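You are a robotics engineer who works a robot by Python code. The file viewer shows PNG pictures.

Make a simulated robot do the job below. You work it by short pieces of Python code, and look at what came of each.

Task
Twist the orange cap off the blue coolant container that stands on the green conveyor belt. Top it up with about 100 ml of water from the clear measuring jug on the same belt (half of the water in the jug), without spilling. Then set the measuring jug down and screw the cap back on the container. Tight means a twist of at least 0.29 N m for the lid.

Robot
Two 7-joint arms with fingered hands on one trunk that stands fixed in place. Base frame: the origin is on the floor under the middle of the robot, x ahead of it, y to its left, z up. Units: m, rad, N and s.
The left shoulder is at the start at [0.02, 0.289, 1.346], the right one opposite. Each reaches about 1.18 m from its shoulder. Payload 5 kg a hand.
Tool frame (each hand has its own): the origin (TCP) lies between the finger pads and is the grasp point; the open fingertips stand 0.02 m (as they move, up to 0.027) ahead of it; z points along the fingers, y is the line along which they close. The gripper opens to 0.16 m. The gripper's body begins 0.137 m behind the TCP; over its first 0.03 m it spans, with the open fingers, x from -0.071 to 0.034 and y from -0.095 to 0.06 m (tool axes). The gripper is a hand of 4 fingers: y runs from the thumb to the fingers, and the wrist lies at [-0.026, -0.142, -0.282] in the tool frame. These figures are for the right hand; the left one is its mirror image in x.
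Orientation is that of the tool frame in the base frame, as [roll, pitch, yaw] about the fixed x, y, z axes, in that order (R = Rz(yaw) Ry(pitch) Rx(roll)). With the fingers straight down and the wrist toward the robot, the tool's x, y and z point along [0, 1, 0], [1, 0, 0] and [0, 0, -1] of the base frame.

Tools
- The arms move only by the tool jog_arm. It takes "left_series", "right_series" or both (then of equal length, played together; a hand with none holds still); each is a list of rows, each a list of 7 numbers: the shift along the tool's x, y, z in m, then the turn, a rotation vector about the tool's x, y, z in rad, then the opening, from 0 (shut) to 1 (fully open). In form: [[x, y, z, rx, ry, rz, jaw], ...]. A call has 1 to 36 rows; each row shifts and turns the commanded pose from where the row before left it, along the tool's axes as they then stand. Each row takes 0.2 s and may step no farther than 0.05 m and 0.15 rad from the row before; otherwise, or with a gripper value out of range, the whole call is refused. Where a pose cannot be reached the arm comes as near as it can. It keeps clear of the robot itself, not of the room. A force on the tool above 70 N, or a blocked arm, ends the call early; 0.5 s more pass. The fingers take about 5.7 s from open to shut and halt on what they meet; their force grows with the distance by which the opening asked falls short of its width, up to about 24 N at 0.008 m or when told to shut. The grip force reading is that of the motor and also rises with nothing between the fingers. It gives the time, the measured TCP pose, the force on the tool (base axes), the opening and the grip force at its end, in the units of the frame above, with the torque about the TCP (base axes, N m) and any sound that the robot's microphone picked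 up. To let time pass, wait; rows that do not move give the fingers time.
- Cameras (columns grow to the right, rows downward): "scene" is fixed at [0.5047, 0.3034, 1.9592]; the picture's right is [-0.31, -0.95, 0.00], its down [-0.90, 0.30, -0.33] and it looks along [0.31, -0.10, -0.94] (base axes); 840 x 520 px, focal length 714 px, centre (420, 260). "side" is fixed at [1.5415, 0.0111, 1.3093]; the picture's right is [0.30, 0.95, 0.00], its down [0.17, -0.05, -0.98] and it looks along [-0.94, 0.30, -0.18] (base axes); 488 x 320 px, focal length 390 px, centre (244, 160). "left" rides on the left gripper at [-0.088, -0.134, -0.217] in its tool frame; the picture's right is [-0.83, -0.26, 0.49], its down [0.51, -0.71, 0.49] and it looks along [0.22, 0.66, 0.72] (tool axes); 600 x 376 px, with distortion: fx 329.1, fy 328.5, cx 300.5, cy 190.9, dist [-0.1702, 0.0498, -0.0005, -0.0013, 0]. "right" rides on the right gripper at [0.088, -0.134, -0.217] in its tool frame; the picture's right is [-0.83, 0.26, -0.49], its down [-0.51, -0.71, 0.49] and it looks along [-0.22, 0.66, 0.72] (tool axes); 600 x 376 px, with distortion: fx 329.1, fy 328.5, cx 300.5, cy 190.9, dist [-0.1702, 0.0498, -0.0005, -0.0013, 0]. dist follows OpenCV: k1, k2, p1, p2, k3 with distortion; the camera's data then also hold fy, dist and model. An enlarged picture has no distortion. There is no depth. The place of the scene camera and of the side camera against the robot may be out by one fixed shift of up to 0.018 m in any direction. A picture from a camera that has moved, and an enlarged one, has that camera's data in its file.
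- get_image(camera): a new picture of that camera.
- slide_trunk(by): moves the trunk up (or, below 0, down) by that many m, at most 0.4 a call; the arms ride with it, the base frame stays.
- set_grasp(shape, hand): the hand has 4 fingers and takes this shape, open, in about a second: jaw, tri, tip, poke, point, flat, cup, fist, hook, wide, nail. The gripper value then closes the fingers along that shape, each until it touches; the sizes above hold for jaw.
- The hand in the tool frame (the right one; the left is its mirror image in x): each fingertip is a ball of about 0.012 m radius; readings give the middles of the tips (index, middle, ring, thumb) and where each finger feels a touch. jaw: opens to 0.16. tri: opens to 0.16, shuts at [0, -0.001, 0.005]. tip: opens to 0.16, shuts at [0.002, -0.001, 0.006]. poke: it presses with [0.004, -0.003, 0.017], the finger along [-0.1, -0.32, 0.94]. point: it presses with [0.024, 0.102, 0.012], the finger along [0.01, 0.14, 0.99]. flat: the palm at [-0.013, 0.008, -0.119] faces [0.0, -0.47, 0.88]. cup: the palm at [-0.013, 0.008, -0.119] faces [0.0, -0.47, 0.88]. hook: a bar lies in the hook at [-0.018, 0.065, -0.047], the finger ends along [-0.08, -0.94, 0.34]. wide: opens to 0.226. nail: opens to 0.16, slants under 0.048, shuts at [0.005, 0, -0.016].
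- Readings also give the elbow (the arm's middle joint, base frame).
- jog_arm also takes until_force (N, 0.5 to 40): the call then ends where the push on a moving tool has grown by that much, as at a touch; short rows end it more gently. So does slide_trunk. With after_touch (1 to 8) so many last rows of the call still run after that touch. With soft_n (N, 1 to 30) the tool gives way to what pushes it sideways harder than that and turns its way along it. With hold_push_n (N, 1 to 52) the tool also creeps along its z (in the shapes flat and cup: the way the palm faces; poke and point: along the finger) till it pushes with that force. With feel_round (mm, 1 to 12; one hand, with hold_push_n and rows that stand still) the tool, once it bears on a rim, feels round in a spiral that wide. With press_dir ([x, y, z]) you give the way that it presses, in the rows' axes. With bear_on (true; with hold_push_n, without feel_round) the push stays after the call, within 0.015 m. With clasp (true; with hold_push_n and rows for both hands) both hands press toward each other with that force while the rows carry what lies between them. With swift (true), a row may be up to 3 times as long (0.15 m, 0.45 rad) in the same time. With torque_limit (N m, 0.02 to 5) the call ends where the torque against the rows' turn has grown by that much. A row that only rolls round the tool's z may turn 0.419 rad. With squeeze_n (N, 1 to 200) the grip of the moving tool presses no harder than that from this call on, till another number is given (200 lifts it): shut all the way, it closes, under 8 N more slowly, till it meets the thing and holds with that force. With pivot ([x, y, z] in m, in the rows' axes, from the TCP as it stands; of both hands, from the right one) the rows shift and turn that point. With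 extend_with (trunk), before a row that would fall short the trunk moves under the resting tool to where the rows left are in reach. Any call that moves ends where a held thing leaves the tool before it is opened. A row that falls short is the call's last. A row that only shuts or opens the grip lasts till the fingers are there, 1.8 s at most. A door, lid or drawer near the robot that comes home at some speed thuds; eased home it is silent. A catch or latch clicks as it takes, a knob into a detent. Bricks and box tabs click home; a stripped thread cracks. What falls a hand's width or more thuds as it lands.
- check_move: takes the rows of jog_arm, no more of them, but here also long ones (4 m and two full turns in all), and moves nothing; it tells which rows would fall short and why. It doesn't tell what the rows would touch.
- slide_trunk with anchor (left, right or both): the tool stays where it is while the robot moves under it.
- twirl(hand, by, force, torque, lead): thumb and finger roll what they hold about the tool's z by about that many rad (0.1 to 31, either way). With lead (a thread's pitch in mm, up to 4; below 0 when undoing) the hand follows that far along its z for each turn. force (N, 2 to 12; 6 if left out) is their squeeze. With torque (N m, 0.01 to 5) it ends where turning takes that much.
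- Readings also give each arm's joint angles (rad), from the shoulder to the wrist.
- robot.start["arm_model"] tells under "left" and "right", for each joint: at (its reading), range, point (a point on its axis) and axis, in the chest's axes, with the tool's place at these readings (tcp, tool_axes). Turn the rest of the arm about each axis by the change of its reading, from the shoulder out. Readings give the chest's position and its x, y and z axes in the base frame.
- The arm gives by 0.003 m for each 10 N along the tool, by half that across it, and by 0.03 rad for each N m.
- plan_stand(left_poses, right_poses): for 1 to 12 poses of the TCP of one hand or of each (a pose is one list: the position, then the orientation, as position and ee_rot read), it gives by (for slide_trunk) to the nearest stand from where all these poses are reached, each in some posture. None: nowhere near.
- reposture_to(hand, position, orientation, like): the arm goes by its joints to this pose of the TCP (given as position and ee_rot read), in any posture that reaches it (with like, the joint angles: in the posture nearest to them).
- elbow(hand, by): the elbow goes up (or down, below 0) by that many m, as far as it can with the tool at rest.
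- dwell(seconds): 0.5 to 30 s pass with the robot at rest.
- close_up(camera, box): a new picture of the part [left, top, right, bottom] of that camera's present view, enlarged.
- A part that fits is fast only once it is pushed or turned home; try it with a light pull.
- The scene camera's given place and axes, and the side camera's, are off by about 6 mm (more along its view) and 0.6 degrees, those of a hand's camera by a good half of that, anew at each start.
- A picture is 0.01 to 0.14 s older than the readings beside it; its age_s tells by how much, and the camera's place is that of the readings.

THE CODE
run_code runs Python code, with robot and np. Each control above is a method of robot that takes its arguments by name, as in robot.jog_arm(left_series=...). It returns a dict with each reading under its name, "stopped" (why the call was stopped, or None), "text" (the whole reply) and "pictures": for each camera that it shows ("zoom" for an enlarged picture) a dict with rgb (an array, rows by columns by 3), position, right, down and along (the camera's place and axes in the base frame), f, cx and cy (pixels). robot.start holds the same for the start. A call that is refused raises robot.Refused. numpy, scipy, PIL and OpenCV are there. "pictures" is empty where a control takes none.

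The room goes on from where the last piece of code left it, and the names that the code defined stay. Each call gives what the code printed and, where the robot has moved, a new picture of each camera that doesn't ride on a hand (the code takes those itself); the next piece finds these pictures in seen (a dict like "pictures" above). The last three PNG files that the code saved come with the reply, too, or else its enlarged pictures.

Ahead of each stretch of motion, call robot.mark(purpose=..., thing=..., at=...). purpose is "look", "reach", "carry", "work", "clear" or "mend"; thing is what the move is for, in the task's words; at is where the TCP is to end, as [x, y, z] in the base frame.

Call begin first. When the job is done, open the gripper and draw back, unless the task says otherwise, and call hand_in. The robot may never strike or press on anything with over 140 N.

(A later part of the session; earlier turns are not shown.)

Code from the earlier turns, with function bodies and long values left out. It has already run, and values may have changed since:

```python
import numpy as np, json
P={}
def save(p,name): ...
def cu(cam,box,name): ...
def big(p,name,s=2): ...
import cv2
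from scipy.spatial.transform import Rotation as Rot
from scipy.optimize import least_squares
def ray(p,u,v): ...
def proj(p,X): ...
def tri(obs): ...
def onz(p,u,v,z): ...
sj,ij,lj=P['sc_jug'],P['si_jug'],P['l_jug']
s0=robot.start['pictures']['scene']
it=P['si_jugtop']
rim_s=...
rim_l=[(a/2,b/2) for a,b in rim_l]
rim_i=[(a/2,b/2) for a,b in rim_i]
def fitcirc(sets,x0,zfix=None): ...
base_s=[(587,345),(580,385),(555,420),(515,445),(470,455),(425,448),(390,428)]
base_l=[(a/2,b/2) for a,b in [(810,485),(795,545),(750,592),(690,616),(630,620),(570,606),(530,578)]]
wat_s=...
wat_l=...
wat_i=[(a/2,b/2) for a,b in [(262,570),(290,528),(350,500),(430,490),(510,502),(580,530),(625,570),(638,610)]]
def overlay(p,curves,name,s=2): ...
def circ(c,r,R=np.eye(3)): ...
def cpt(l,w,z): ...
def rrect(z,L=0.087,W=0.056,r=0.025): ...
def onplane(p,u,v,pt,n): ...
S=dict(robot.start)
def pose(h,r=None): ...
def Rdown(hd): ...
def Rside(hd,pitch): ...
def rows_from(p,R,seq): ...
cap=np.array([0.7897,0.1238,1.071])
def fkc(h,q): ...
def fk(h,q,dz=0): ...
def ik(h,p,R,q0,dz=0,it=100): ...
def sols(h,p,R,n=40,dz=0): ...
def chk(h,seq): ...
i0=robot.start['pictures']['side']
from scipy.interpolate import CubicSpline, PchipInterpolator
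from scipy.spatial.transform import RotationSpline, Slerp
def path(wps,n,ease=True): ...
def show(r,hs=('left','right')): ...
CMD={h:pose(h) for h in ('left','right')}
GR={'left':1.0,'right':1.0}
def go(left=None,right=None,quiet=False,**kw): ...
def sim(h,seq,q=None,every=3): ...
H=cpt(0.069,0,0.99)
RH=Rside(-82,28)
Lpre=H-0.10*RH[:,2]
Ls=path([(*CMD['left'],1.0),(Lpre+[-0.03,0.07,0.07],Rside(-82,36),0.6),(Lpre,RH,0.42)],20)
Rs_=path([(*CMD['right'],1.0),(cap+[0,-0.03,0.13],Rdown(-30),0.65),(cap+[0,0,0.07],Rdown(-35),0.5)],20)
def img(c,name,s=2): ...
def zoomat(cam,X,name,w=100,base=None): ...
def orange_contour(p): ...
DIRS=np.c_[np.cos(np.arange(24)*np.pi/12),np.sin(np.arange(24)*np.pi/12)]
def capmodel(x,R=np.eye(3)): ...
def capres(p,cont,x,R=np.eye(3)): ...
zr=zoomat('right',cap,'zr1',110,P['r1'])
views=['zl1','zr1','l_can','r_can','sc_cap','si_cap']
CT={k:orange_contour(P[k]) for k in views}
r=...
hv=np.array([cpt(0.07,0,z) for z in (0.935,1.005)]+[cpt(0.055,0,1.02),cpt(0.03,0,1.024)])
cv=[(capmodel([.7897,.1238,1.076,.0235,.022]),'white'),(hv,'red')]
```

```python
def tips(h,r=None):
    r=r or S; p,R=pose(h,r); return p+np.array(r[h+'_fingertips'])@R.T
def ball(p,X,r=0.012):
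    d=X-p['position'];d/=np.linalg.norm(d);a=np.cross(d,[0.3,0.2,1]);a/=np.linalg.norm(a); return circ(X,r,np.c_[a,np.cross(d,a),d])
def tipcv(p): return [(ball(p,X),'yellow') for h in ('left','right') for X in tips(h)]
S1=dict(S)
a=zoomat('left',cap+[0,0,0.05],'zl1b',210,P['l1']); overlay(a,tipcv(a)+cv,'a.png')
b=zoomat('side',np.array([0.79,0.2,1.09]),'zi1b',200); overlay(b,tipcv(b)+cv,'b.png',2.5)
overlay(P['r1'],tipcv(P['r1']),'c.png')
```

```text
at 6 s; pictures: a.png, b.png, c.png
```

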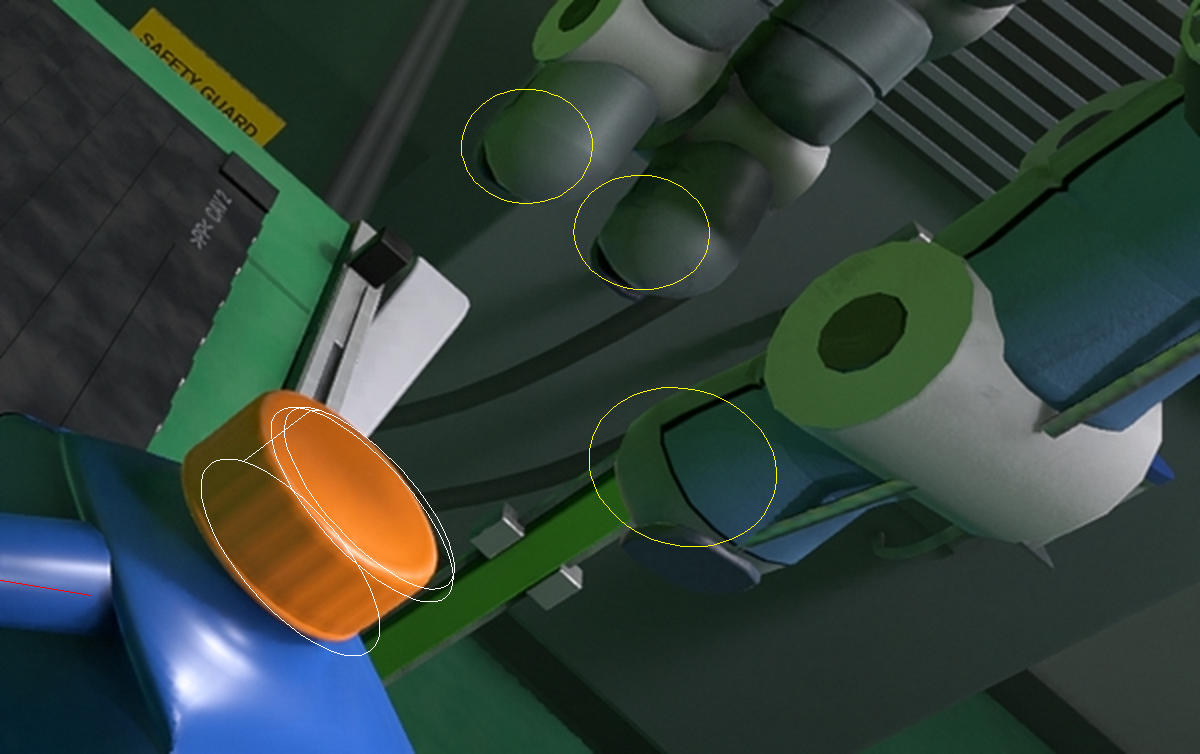

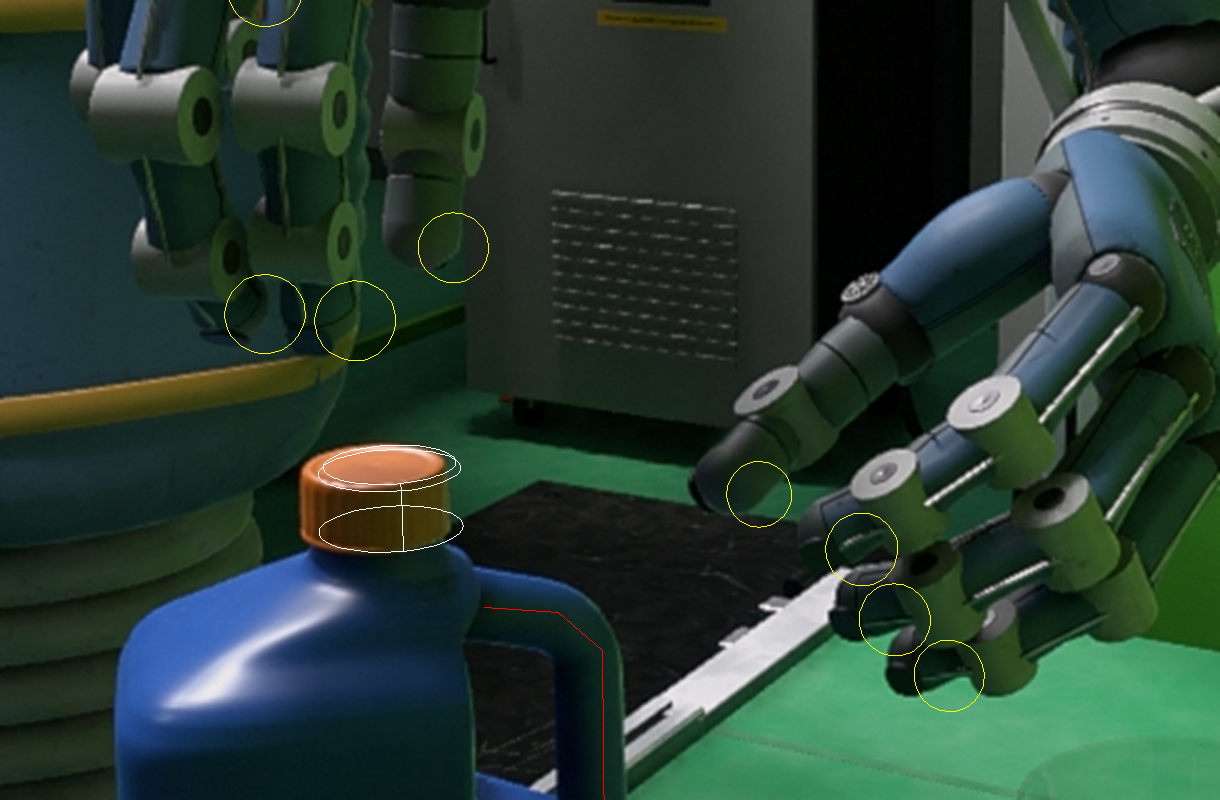

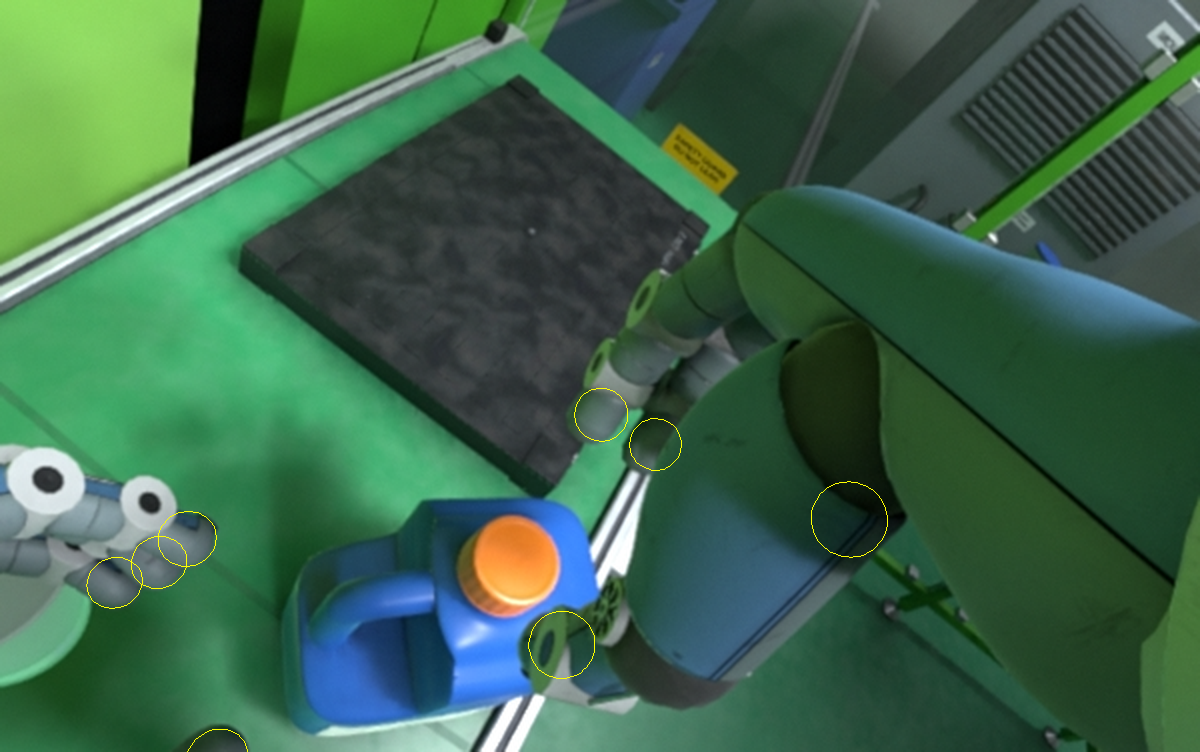

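```python
s1=seen['scene'] if 'scene' in seen else robot.get_image(camera='scene')['pictures']['scene']
a=zoomat('scene',np.array([0.79,0.27,1.03]),'zs1b',210); overlay(a,tipcv(a)+cv,'a.png',1.4)
b=zoomat('left',tips('left')[0],'zl1c',200,P['l1']); overlay(b,tipcv(b),'b.png')
c=zoomat('right',tips('left')[0],'zr1c',200,P['r1']); overlay(c,tipcv(c),'c.png')
```

```text
at 6 s; pictures: a.png, b.png, c.png
```

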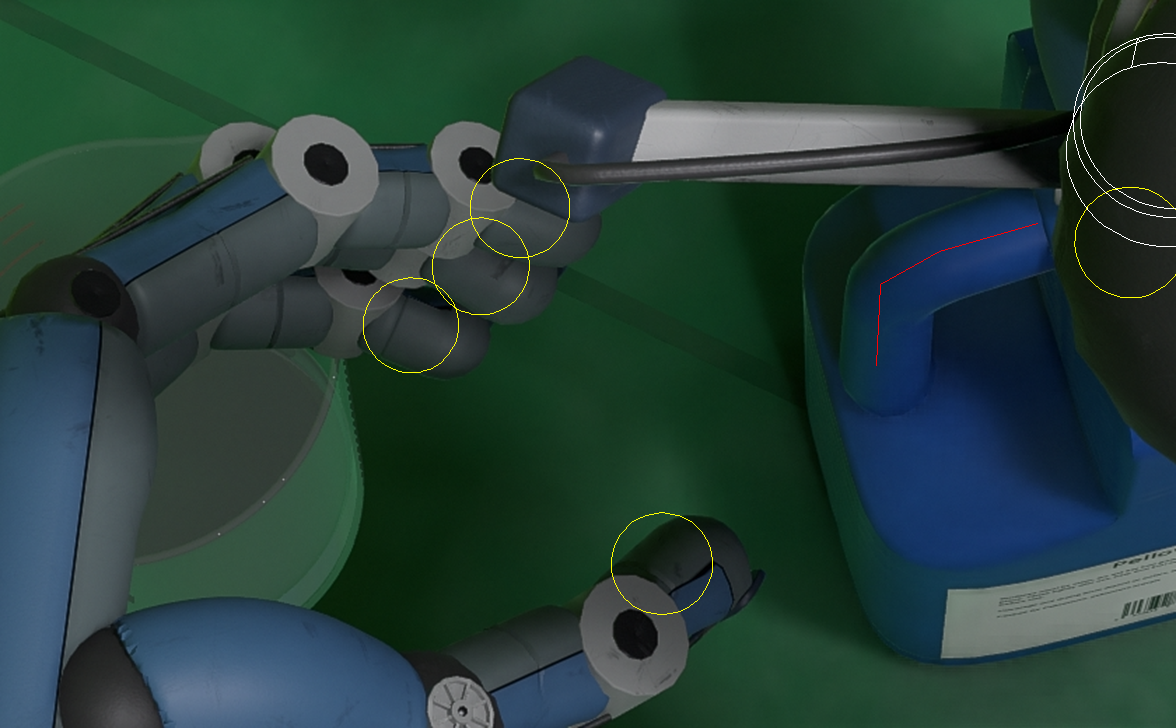

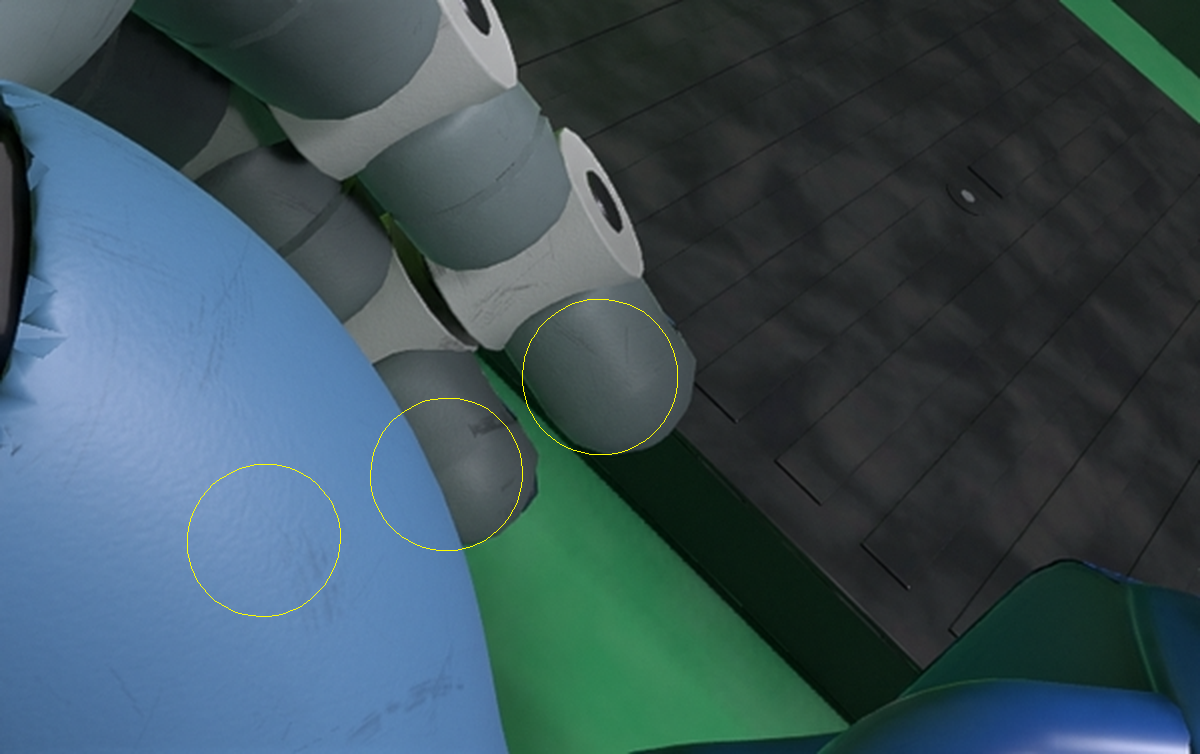

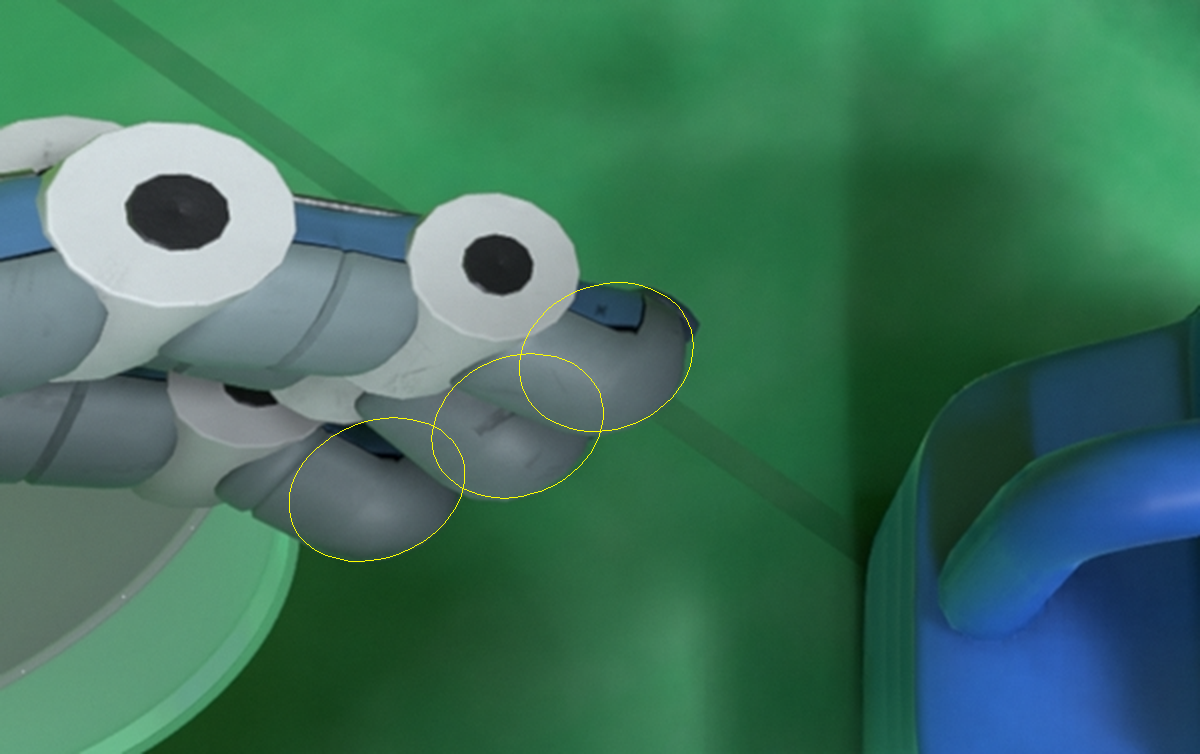

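```python
P['s0']=s0;P['i0']=i0
def camof(p):
    pos=np.array(p['position'])
    if np.allclose(pos,s0['position']): return 0
    if np.allclose(pos,i0['position']): return 1
    return p['cam']
for k,p in P.items():
    if k.startswith(('l','zl')): p['cam']=2
    if k.startswith(('r','zr')): p['cam']=3
def corr(p,E=None):
    E=CAL if E is None else E
    e=E[camof(p)]; A=np.c_[p['right'],p['down'],p['along']]; B=A@Rot.from_rotvec(e[3:]).as_matrix()
    q=dict(p); q.update(position=np.array(p['position'])+A@e[:3],right=B[:,0],down=B[:,1],along=B[:,2]); return q
TL,TR=tips('left',S1),tips('right',S1)
known=[('zl1b',2,549,143,TR[0]),('zl1b',2,665,238,TR[1]),('zl1b',2,711,478,TR[3]),
('zi1b',2.5,228,307,TR[1]),('zi1b',2.5,320,314,TR[0]),('zi1b',2.5,421,237,TR[3]),('zi1b',2.5,727,482,TL[3]),('zi1b',2.5,834,540,TL[0]),('zi1b',2.5,866,609,TL[1]),('zi1b',2.5,920,665,TL[2]),
('r1',2,597,416,TR[0]),('r1',2,651,447,TR[1]),('zr1c',2,603,357,TL[0]),('zr1c',2,515,427,TL[1]),('zr1c',2,376,489,TL[2]),
('zl1c',2,615,373,TL[0]),('zl1c',2,459,470,TL[1]),
('zs1b',1.4,552,218,TL[0]),('zs1b',1.4,511,276,TL[1]),('zs1b',1.4,443,332,TL[2]),('zs1b',1.4,699,568,TL[3])]
free={'capc':[('sc_cap',1,371,243),('si_cap',2,390,148),('zr1',2,535,308),('l_can',2,971,133),('r_can',2,463,169)],
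'dot':[('s0',1,505.5,42.5),('left0',2,1016,58),('right0',2,503,368),('zl1c',2,967,196),('r1',2,531,231)],
'k1':[('zs1b',1.4,325,163),('zr1c',2,178,212),('zi1b',2.5,984,402),('l1',2,547,301)],
'k2':[('zs1b',1.4,477,165),('zr1c',2,498,265),('zi1b',2.5,884,474),('zl1c',2,604,201)],
'k3':[('zs1b',1.4,635,634),('zi1b',2.5,766,390),('l1',2,649,635)],
'rk':[('zl1b',2,862,332),('zi1b',2.5,476,135),('r1',2,546,648)],
'rk2':[('l1',2,971,324),('zi1b',2.5,344,243),('r1',2,598,364)],
'lbl':[('sc_can',1,282,480),('l_can',2,806,688)],
'ltl':[('sc_can',1,286,437),('l_can',2,822,601),('r_can',2,152,420)],
'ltr':[('sc_can',1,574,366),('l_can',2,1194,445),('r_can',2,566,624)],
'lbr':[('sc_can',1,555,411),('l_can',2,1138,555),('r_can',2,574,662)],
'slL':[('s0',1,347,121),('l_can',2,238,190),('right0',2,268,275),('r1',2,243,245)],
'slR':[('sc_can',1,622,33),('r_can',2,1117,360),('r1',2,541,498)],
'knob1':[('right0',2,609,123),('l1',2,654,122)],'knob2':[('right0',2,712,138),('l1',2,712,129)],
'hinge':[('right0',2,752,140),('l1',2,750,125)],'blk':[('right0',2,611,217),('l1',2,670,216),('r1',2,496,31)]}
def BA():
    names=list(free); X0=np.array([tri([(P[k],u/s,v/s) for k,s,u,v in free[n]])[0] for n in names])
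    sig=np.array([[.01,.01,.012,.008,.008,.008]]*2+[[.003,.003,.004,.005,.005,.005]]*2)
    def res(x):
        E=x[:24].reshape(4,6); X=x[24:].reshape(-1,3); out=[(E/sig).ravel()]; cache={}
        def one(k,s,u,v,Y,s0_):
            if k not in cache: cache[k]=corr(P[k],E)
            p=cache[k]; dep=(Y-p['position'])@p['along']
            return (proj(p,Y)[0]-[u/s,v/s])*dep/p['f']/np.hypot(s0_,dep*(0.002 if camof(P[k])>1 else 0.0008))
        for k,s,u,v,Y in known: out.append(one(k,s,u,v,Y,0.001))
        for n,Y in zip(names,X):
            for k,s,u,v in free[n]: out.append(one(k,s,u,v,Y,0.0004))
        return np.concatenate(out)
    r=least_squares(res,np.r_[np.zeros(24),X0.ravel()],loss='soft_l1',x_scale=0.01)
    print('rms',r.fun[24:].std()); return r.x[:24].reshape(4,6),dict(zip(names,r.x[24:].reshape(-1,3)))
CAL,PT=BA(); print(CAL); print(PT)
for vs in (views[:2],views):
    r=least_squares(lambda x:np.concatenate([capres(corr(P[k]),CT[k],x) for k in vs]),[.79,.124,1.076,.024,.022],x_scale=.001)
    print(vs,r.x.round(4),r.fun.std().round(5))
print('rim',fitcirc([(corr(sj),rim_s),(corr(lj),rim_l),(corr(it),rim_i)],[0.86,0.38,0.95,0.06]))
print('water',fitcirc([(corr(sj),wat_s),(corr(lj),wat_l),(corr(ij),wat_i)],[0.86,0.38,0.83,0.05]))
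print('base',fitcirc([(corr(sj),base_s),(corr(lj),base_l)],[0.86,0.38,0.81,0.05]))
print('spout',tri([(corr(sj),522,83),(corr(it),325/2,402/2),(corr(lj),660/2,77/2)]))
print('handle root',tri([(corr(sj),316,362),(corr(it),637/2,180/2),(corr(lj),478/2,452/2)]))
print('handle bend',tri([(corr(sj),262,440),(corr(it),715/2,135/2),(corr(lj),428/2,570/2)]))
print('handle tip',tri([(corr(sj),322,512),(corr(ij),595/2,450/2),(corr(lj),517/2,700/2)]))
```

```text
rms 0.4840318905202744
[[-0.0056  0.0047 -0.0034  0.0072 -0.0023 -0.0031]
 [ 0.0073  0.0016  0.0061 -0.0037  0.0042  0.0049]
 [-0.0006 -0.0018  0.0038 -0.0074 -0.0047 -0.0022]
 [ 0.0016  0.0001 -0.0049  0.0038  0.005   0.0021]]
{'capc': array([0.7949, 0.1289, 1.0733]), 'dot': array([ 1.2432, -0.0994,  0.8427]), 'k1': array([0.8415, 0.3229, 1.089 ]), 'k2': array([0.8383, 0.2888, 1.0676]), 'k3': array([0.7191, 0.2871, 1.0645]), 'rk': array([0.7421, 0.1754, 1.1709]), 'rk2': array([0.8551, 0.1138, 1.1603]), 'lbl': array([0.7428, 0.1979, 0.8224]), 'ltl': array([0.7441, 0.1974, 0.8993]), 'ltr': array([0.7351, 0.0658, 0.9001]), 'lbr': array([0.7348, 0.0656, 0.8199]), 'slL': array([1.1781, 0.228 , 0.8381]), 'slR': array([ 0.9132, -0.0428,  0.8044]), 'knob1': array([ 1.7846, -0.0519,  0.9519]), 'knob2': array([ 1.9826, -0.2547,  0.9554]), 'hinge': array([ 1.9772, -0.3225,  1.007 ]), 'blk': array([ 1.7092, -0.1519,  0.8287])}
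['zl1', 'zr1'] [0.7945 0.1292 1.0741 0.0236 0.0225] 0.00019
['zl1', 'zr1', 'l_can', 'r_can', 'sc_cap', 'si_cap'] [0.7949 0.1286 1.0739 0.0237 0.0227] 0.00041
rim (array([0.8643, 0.3919, 0.9461, 0.0588]), np.float64(0.0005))
water (array([0.8646, 0.392 , 0.8318, 0.0499]), np.float64(0.0007))
base (array([0.8614, 0.3911, 0.8068, 0.0495]), np.float64(0.0005))
spout (array([0.9081, 0.336 , 0.946 ]), [0.0012, 0.0013, 0.0024])
handle root (array([0.8309, 0.4376, 0.9355]), [0.0013, 0.0005, 0.0017])
handle bend (array([0.8091, 0.4659, 0.9304]), [0.0006, 0.0013, 0.0014])
handle tip (array([0.8062, 0.4663, 0.8272]), [0.0021, 0.004, 0.0026])
at 6 s; pictures: none, as the robot has not moved
```

```python
C=np.array([0.7947,0.129]); cap=np.r_[C,1.0675]
H=cpt(0.072,0,0.988)
robot.mark(purpose='reach',thing='orange cap and handle of the coolant container',at=cap.tolist())
Ls=path([(*CMD['left'],.42),(H,RH,0.3)],10)
Rs_=path([(*CMD['right'],.5),(cap+[0,0,0.03],Rdown(-35),0.45),(cap,Rdown(-35),0.40)],10)
r=go(Ls,Rs_)
def cimg(c,name,s=2):
    p=img(c,name,s); p['cam']={'left':2,'right':3}.get(c); return p
def cz(c,X,name,w=100):
    b=robot.get_image(camera=c)['pictures'][c]; p=zoomat(c,np.array(X,float),name,w,b); p['cam']={'left':2,'right':3}.get(c); return corr(p)
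big(cz('side',[0.79,0.17,1.03],'zi2',150),'a.png');big(cz('right',cap,'zr2',300),'b.png');big(cz('left',H,'zl2',400),'c.png')
```

```text
left err [-0.0022 -0.0014  0.0011] [ 0.002  0.004 -0.006]
right err [ 0.0001 -0.0008  0.0005] [-0.001  0.     0.   ]
t 8.8 stopped None
  left_position [0.7978, 0.1994, 0.9891]
  left_ee_rot [-3.133, 1.08, 1.712]
  left_force [0.2, -0.7, 0.6]
  left_wrist_torque [-0.01, 0.03, -0.02]
  left_finger_gap 0.0496
  left_grip_force 0.2
  left_shape jaw
  left_fingertips [[-0.0116, 0.0372, 0.007], [0.0192, 0.0369, 0.0063], [0.0474, 0.0368, 0.0], [0.0, -0.0375, 0.0037]]
  left_joint angles [1.943, 0.122, -0.201, 1.576, -1.063, 1.103, 1.676]
  left_elbow [0.4466, 0.3507, 1.477]
  right_position [0.7948, 0.1282, 1.068]
  right_ee_rot [3.141, 0.001, 0.96]
  right_force [0.3, 0.4, -0.2]
  right_wrist_torque [-0.02, 0.05, -0.06]
  right_finger_gap 0.0652
  right_grip_force 0.0
  right_shape tri
  right_fingertips [[0.0156, 0.0447, 0.0067], [-0.016, 0.0455, 0.0055], [-0.045, -0.0113, -0.0862], [-0.0004, -0.0459, 0.0045]]
  right_joint angles [2.004, -0.335, 0.792, 0.997, -1.344, -1.234, 1.826]
  right_elbow [0.4046, -0.1202, 1.4981]
  left joints allow a turn about the tool's z of [1.396, -0.873]
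  right joints allow a turn about the tool's z of [0.175, -2.269]
  chest position [0.0119, 0.0041, 1.3445]
at 9 s; pictures: scene, side, a.png, b.png, c.png
```

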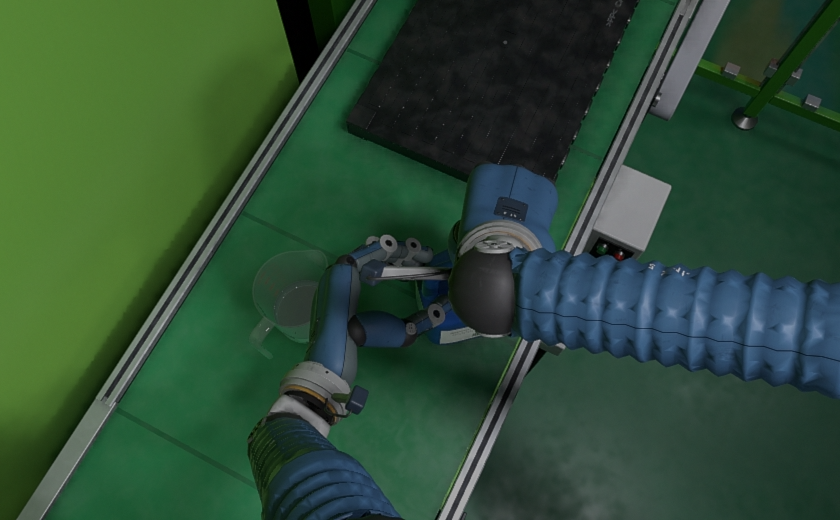

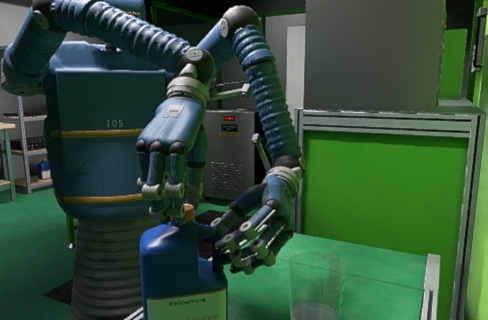

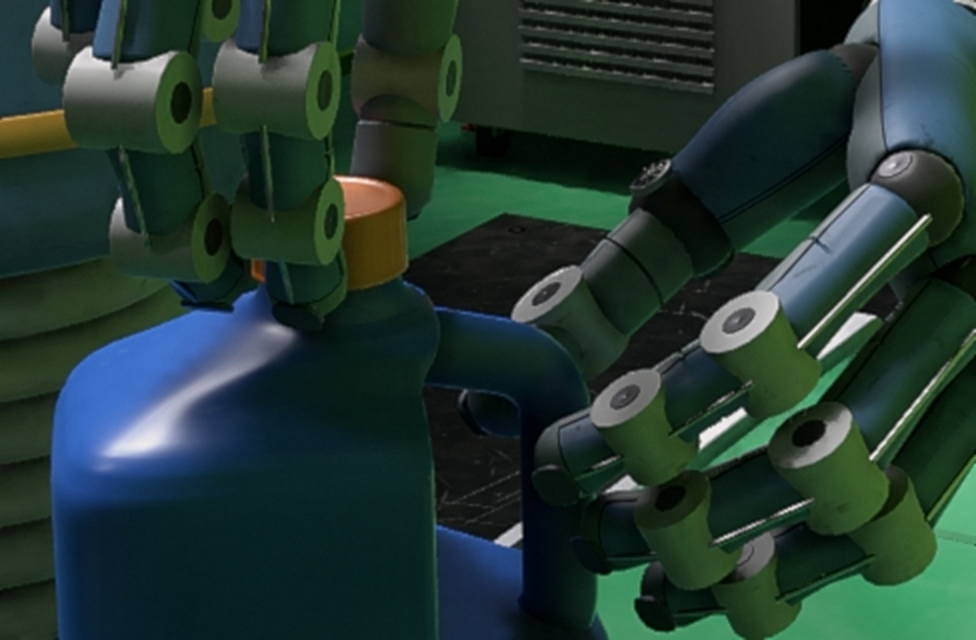

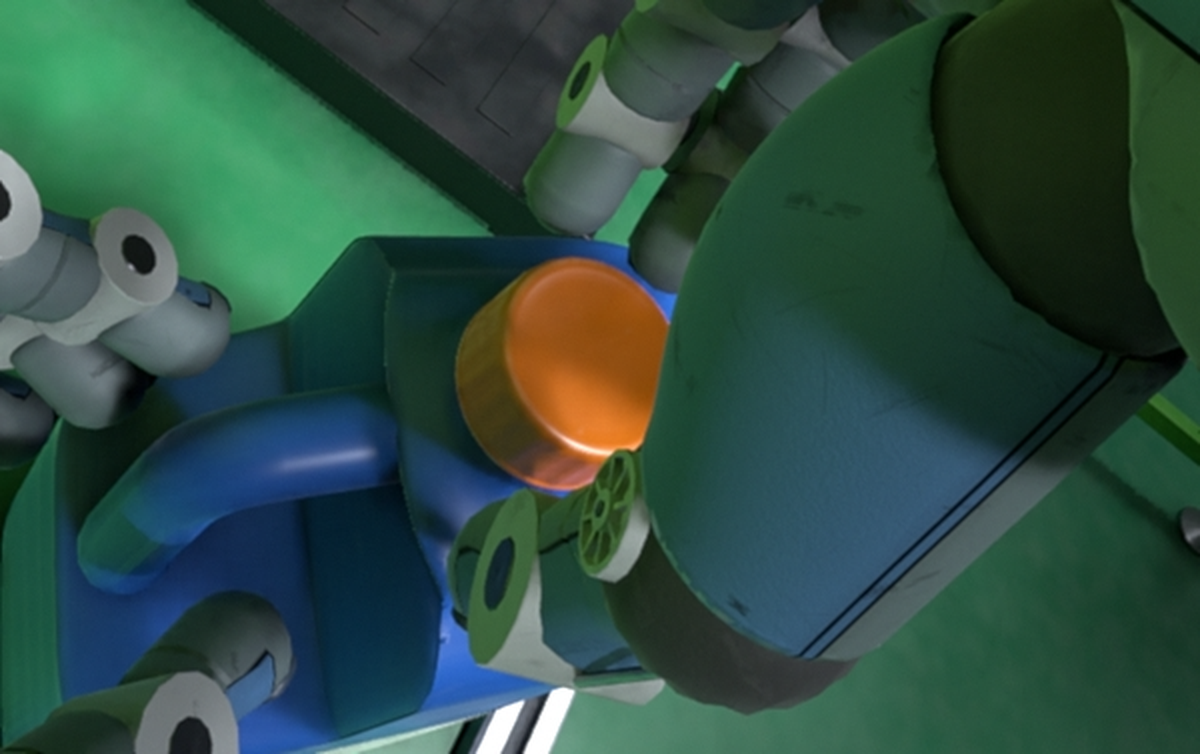

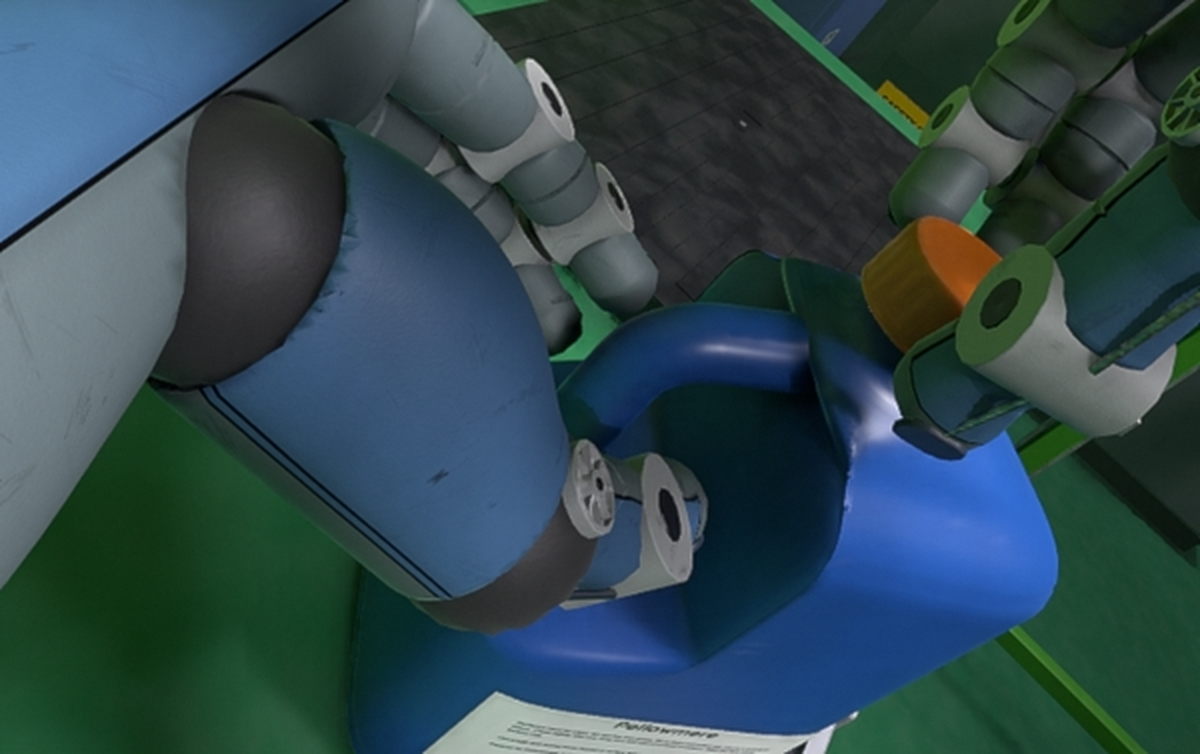

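```python
def hold(h,g=None,n=1): return [(*CMD[h],GR[h] if g is None else g)]*n
r=go(hold('left',0,3),hold('right',0,3))
big(cz('side',[0.79,0.17,1.03],'zi3',150),'a.png');big(cz('right',cap,'zr3',300),'b.png');big(cz('left',H,'zl3',400),'c.png')
```

```text
left err [ 0.0001 -0.0009  0.0007] [ 0.003  0.003 -0.001]
right err [ 0.0002 -0.0006 -0.0006] [-0.002 -0.002  0.   ]
t 11.2 stopped None
  left_position [0.8001, 0.1999, 0.9887]
  left_ee_rot [-3.137, 1.079, 1.713]
  left_force [1.6, -0.7, -0.5]
  left_mean force [1.03, -0.05, 0.03]
  left_wrist_torque [0.08, -0.03, 0.03]
  left_finger_gap 0.0177
  left_grip_force 24.1
  left_shape jaw
  left_fingertips [[-0.0108, 0.0195, 0.0058], [0.0184, 0.0212, 0.0068], [0.0476, 0.0151, -0.0001], [-0.0005, -0.022, 0.004]]
  left_touch [[-0.0089, 0.0117, 0.0027], [0.0177, 0.0103, 0.0091], None, [0.0008, -0.0123, 0.0041]]
  left_joint angles [1.944, 0.12, -0.201, 1.578, -1.059, 1.101, 1.674]
  left_elbow [0.4466, 0.3507, 1.477]
  right_position [0.7949, 0.1284, 1.0669]
  right_ee_rot [3.139, 0.001, 0.96]
  right_force [-1.6, 0.3, 0.7]
  right_mean force [-0.71, 0.18, 0.07]
  right_wrist_torque [-0.01, -0.08, 0.05]
  right_finger_gap 0.0377
  right_grip_force 24.1
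  right_shape tri
  right_fingertips [[0.0152, 0.0304, 0.0056], [-0.0166, 0.0299, 0.0054], [-0.0456, -0.0093, -0.1015], [-0.0003, -0.033, 0.0044]]
  right_touch [[0.0107, 0.022, 0.0062], [-0.0119, 0.0222, 0.0063], None, [0.0003, -0.0229, 0.0042]]
  right_joint angles [2.005, -0.335, 0.792, 1.0, -1.346, -1.23, 1.827]
  right_elbow [0.4046, -0.1202, 1.4981]
  left joints allow a turn about the tool's z of [1.396, -0.873]
  right joints allow a turn about the tool's z of [0.175, -2.269]
  chest position [0.0121, 0.0042, 1.3445]
at 11 s; pictures: scene, side, a.png, b.png, c.png
```

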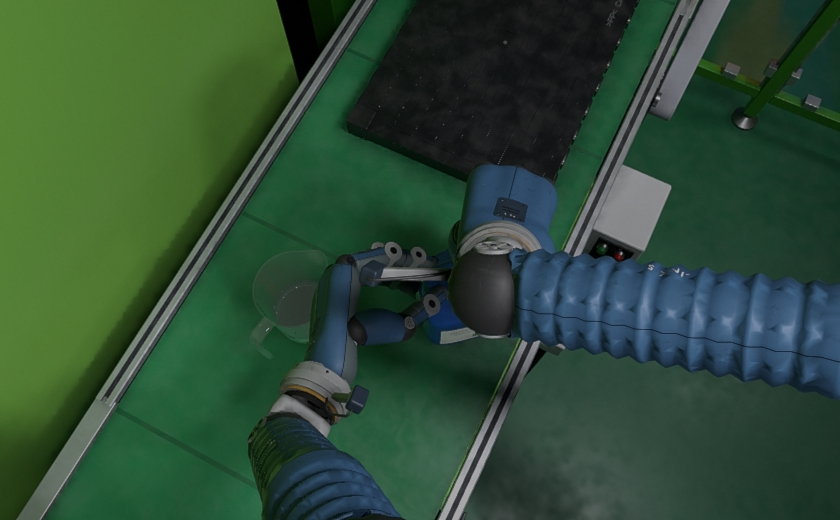

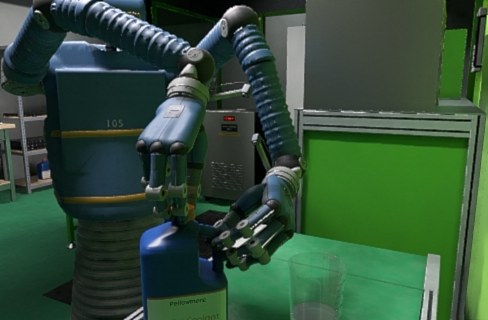

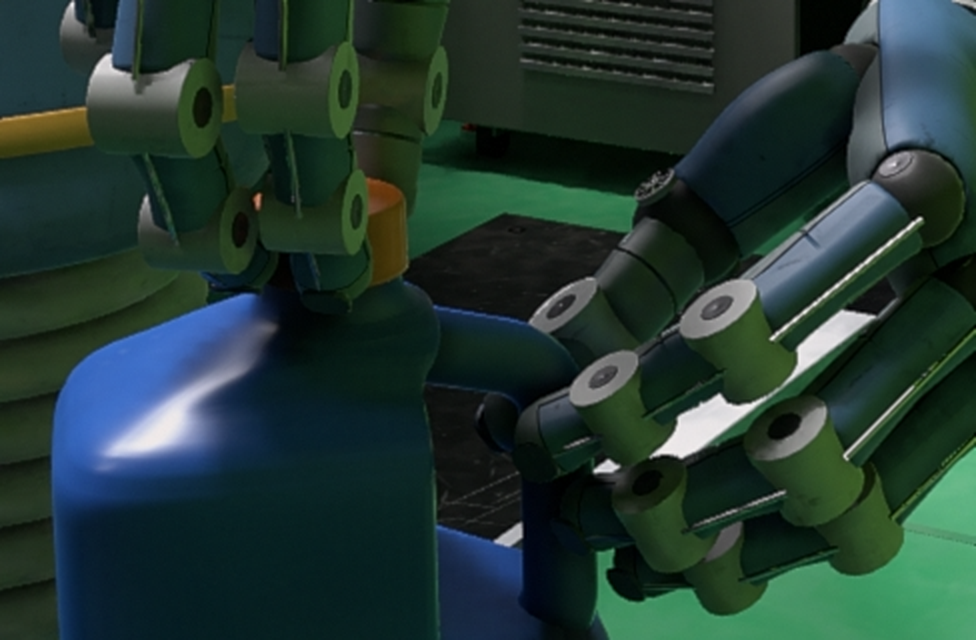

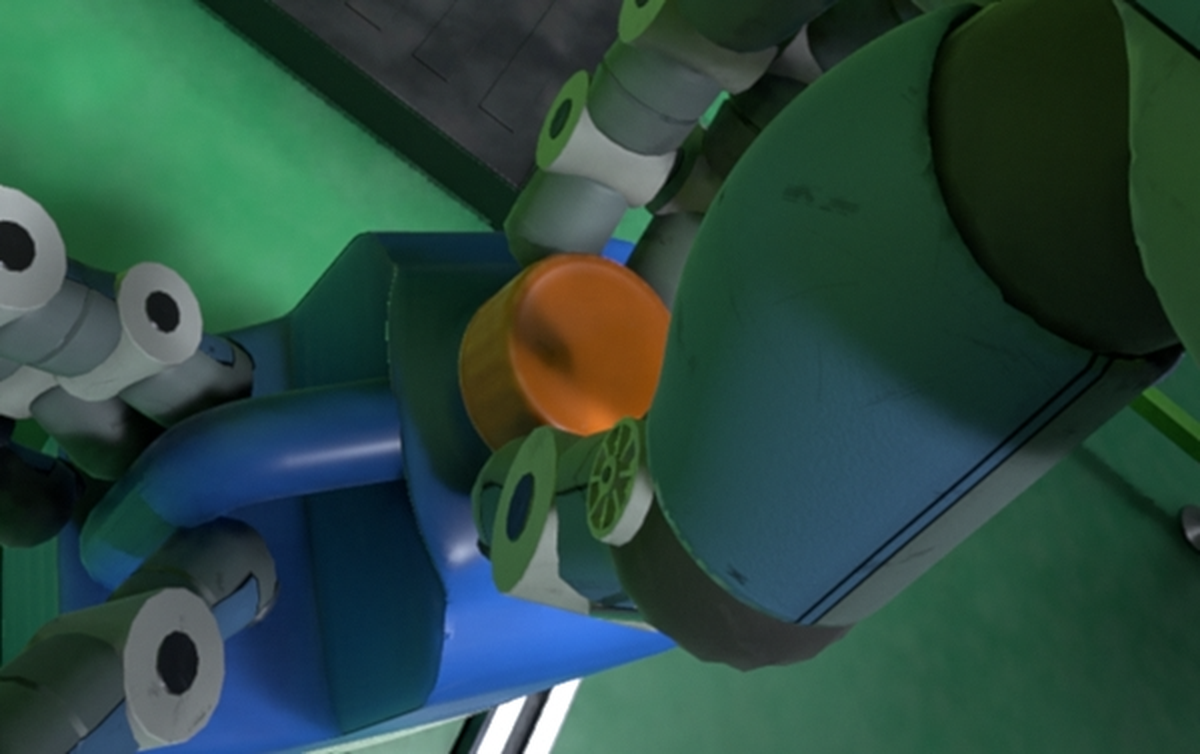

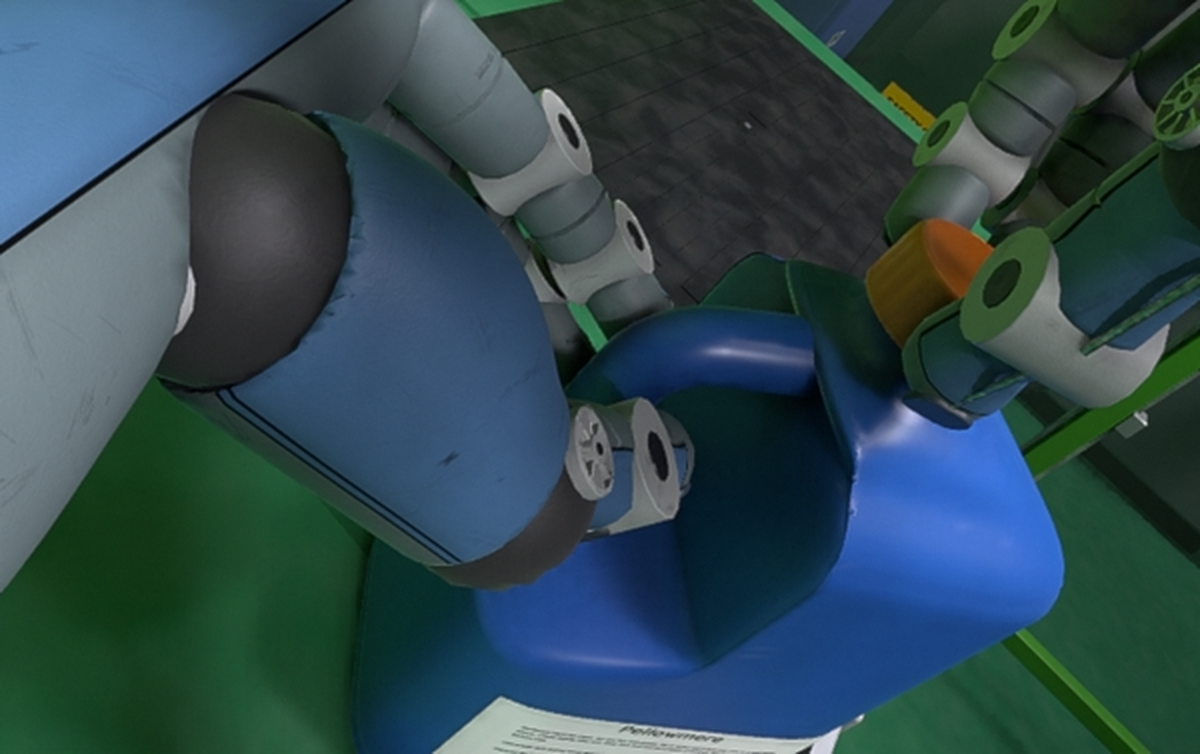

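```python
AX=np.array([0.7950,0.1283]); PITCH=0.0032
def turn(h0,h1,z0,z1,g,n=19,ax=None,g1=None):
    ax=AX if ax is None else ax
    return path([(np.r_[CMD['right'][0][:2],z0],Rdown(h0),g),(np.r_[ax,(z0+z1)/2],Rdown((h0+h1)/2),g),(np.r_[ax,z1],Rdown(h1),g if g1 is None else g1)],n)
zc=1.0675
seq=turn(-35,85,zc,zc+PITCH/3,0)
print(robot.check_move(right_series=rows_from(*CMD['right'],seq))['text'].split('\n')[0]); sim('right',seq)
robot.mark(purpose='work',thing='orange cap',at=[*AX,zc+0.001])
r=go(right=seq,torque_limit=1.5,quiet=True); print(r['text'])
big(cz('side',[0.79,0.17,1.03],'zi4',150),'a.png');cimg('right','r4');big(cz('left',cap,'zl4',200),'c.png')
```

```text
every row is in reach
0 [ 2.   -0.33  0.8   1.   -1.35 -1.22  1.8 ] 0.0 [ 0.42 -0.12  1.49]
3 [ 2.04 -0.25  0.81  1.14 -1.43 -1.06  1.68] 0.0 [ 0.42 -0.15  1.51]
6 [ 2.05 -0.11  0.85  1.28 -1.53 -0.8   1.37] 0.0 [ 0.43 -0.21  1.52]
9 [ 1.97  0.04  0.95  1.29 -1.47 -0.64  0.82] 0.0 [ 0.45 -0.27  1.49]
12 [ 1.79  0.13  1.2   1.16 -1.23 -0.71  0.02] 0.0 [ 0.47 -0.31  1.43]
15 [ 1.65  0.09  1.42  0.91 -1.05 -0.96 -0.64] 0.0 [ 0.48 -0.29  1.37]
18 [ 1.62  0.03  1.48  0.76 -0.99 -1.1  -0.88] 0.0 [ 0.48 -0.26  1.36]
right err [-0.0007 -0.0008  0.001 ] [ 0.002 -0.     0.001]
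t: 15.7
left_position: [0.7984, 0.1993, 0.9897]
left_ee_rot: [-3.141, 1.081, 1.704]
left_force: [-1.0, -1.2, 2.6]
left_wrist_torque: [0.03, -0.06, -0.09]
left_finger_gap: 0.0165
left_grip_force: 23.6
left_shape: jaw
left_fingertips: [[-0.0115, 0.0179, 0.0057], [0.0195, 0.0196, 0.0073], [0.0476, 0.0151, -0.0001], [-0.0008, -0.0235, 0.0043]]
left_touch: [[-0.0092, 0.0103, 0.0034], [0.018, 0.0101, 0.0085], -, [0.0003, -0.0145, 0.0045]]
left_joint angles: [1.944, 0.124, -0.202, 1.578, -1.063, 1.107, 1.672]
left_elbow: [0.4442, 0.3532, 1.4741]
right_position: [0.7943, 0.1275, 1.0696]
right_ee_rot: [3.14, 0.0, 3.055]
right_force: [3.2, -1.7, 1.0]
right_wrist_torque: [0.04, -0.07, -0.02]
right_finger_gap: 0.0361
right_grip_force: 24.1
right_shape: tri
right_fingertips: [[0.0162, 0.0301, 0.006], [-0.0145, 0.0298, 0.0064], [-0.0447, -0.0063, -0.1038], [-0.0013, -0.0332, 0.0036]]
right_touch: [[0.011, 0.0211, 0.0061], [-0.0119, 0.0211, 0.0062], -, [0.0001, -0.0218, 0.0041]]
right_joint angles: [1.632, 0.042, 1.464, 0.791, -0.979, -1.073, -0.873]
right_elbow: [0.4679, -0.2766, 1.3691]
right joints allow a turn about the tool's z of: [2.269, -0.175]
trunk travel left (down, up): [-0.347, 0.343]
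chest position: [0.0132, 0.0027, 1.3449]
chest axes: [[1.0, -0.0001, -0.0097], [0.0001, 1.0, -0.0018], [0.0097, 0.0018, 1.0]]
at 16 s; pictures: scene, side, a.png, r4.png, c.png
```

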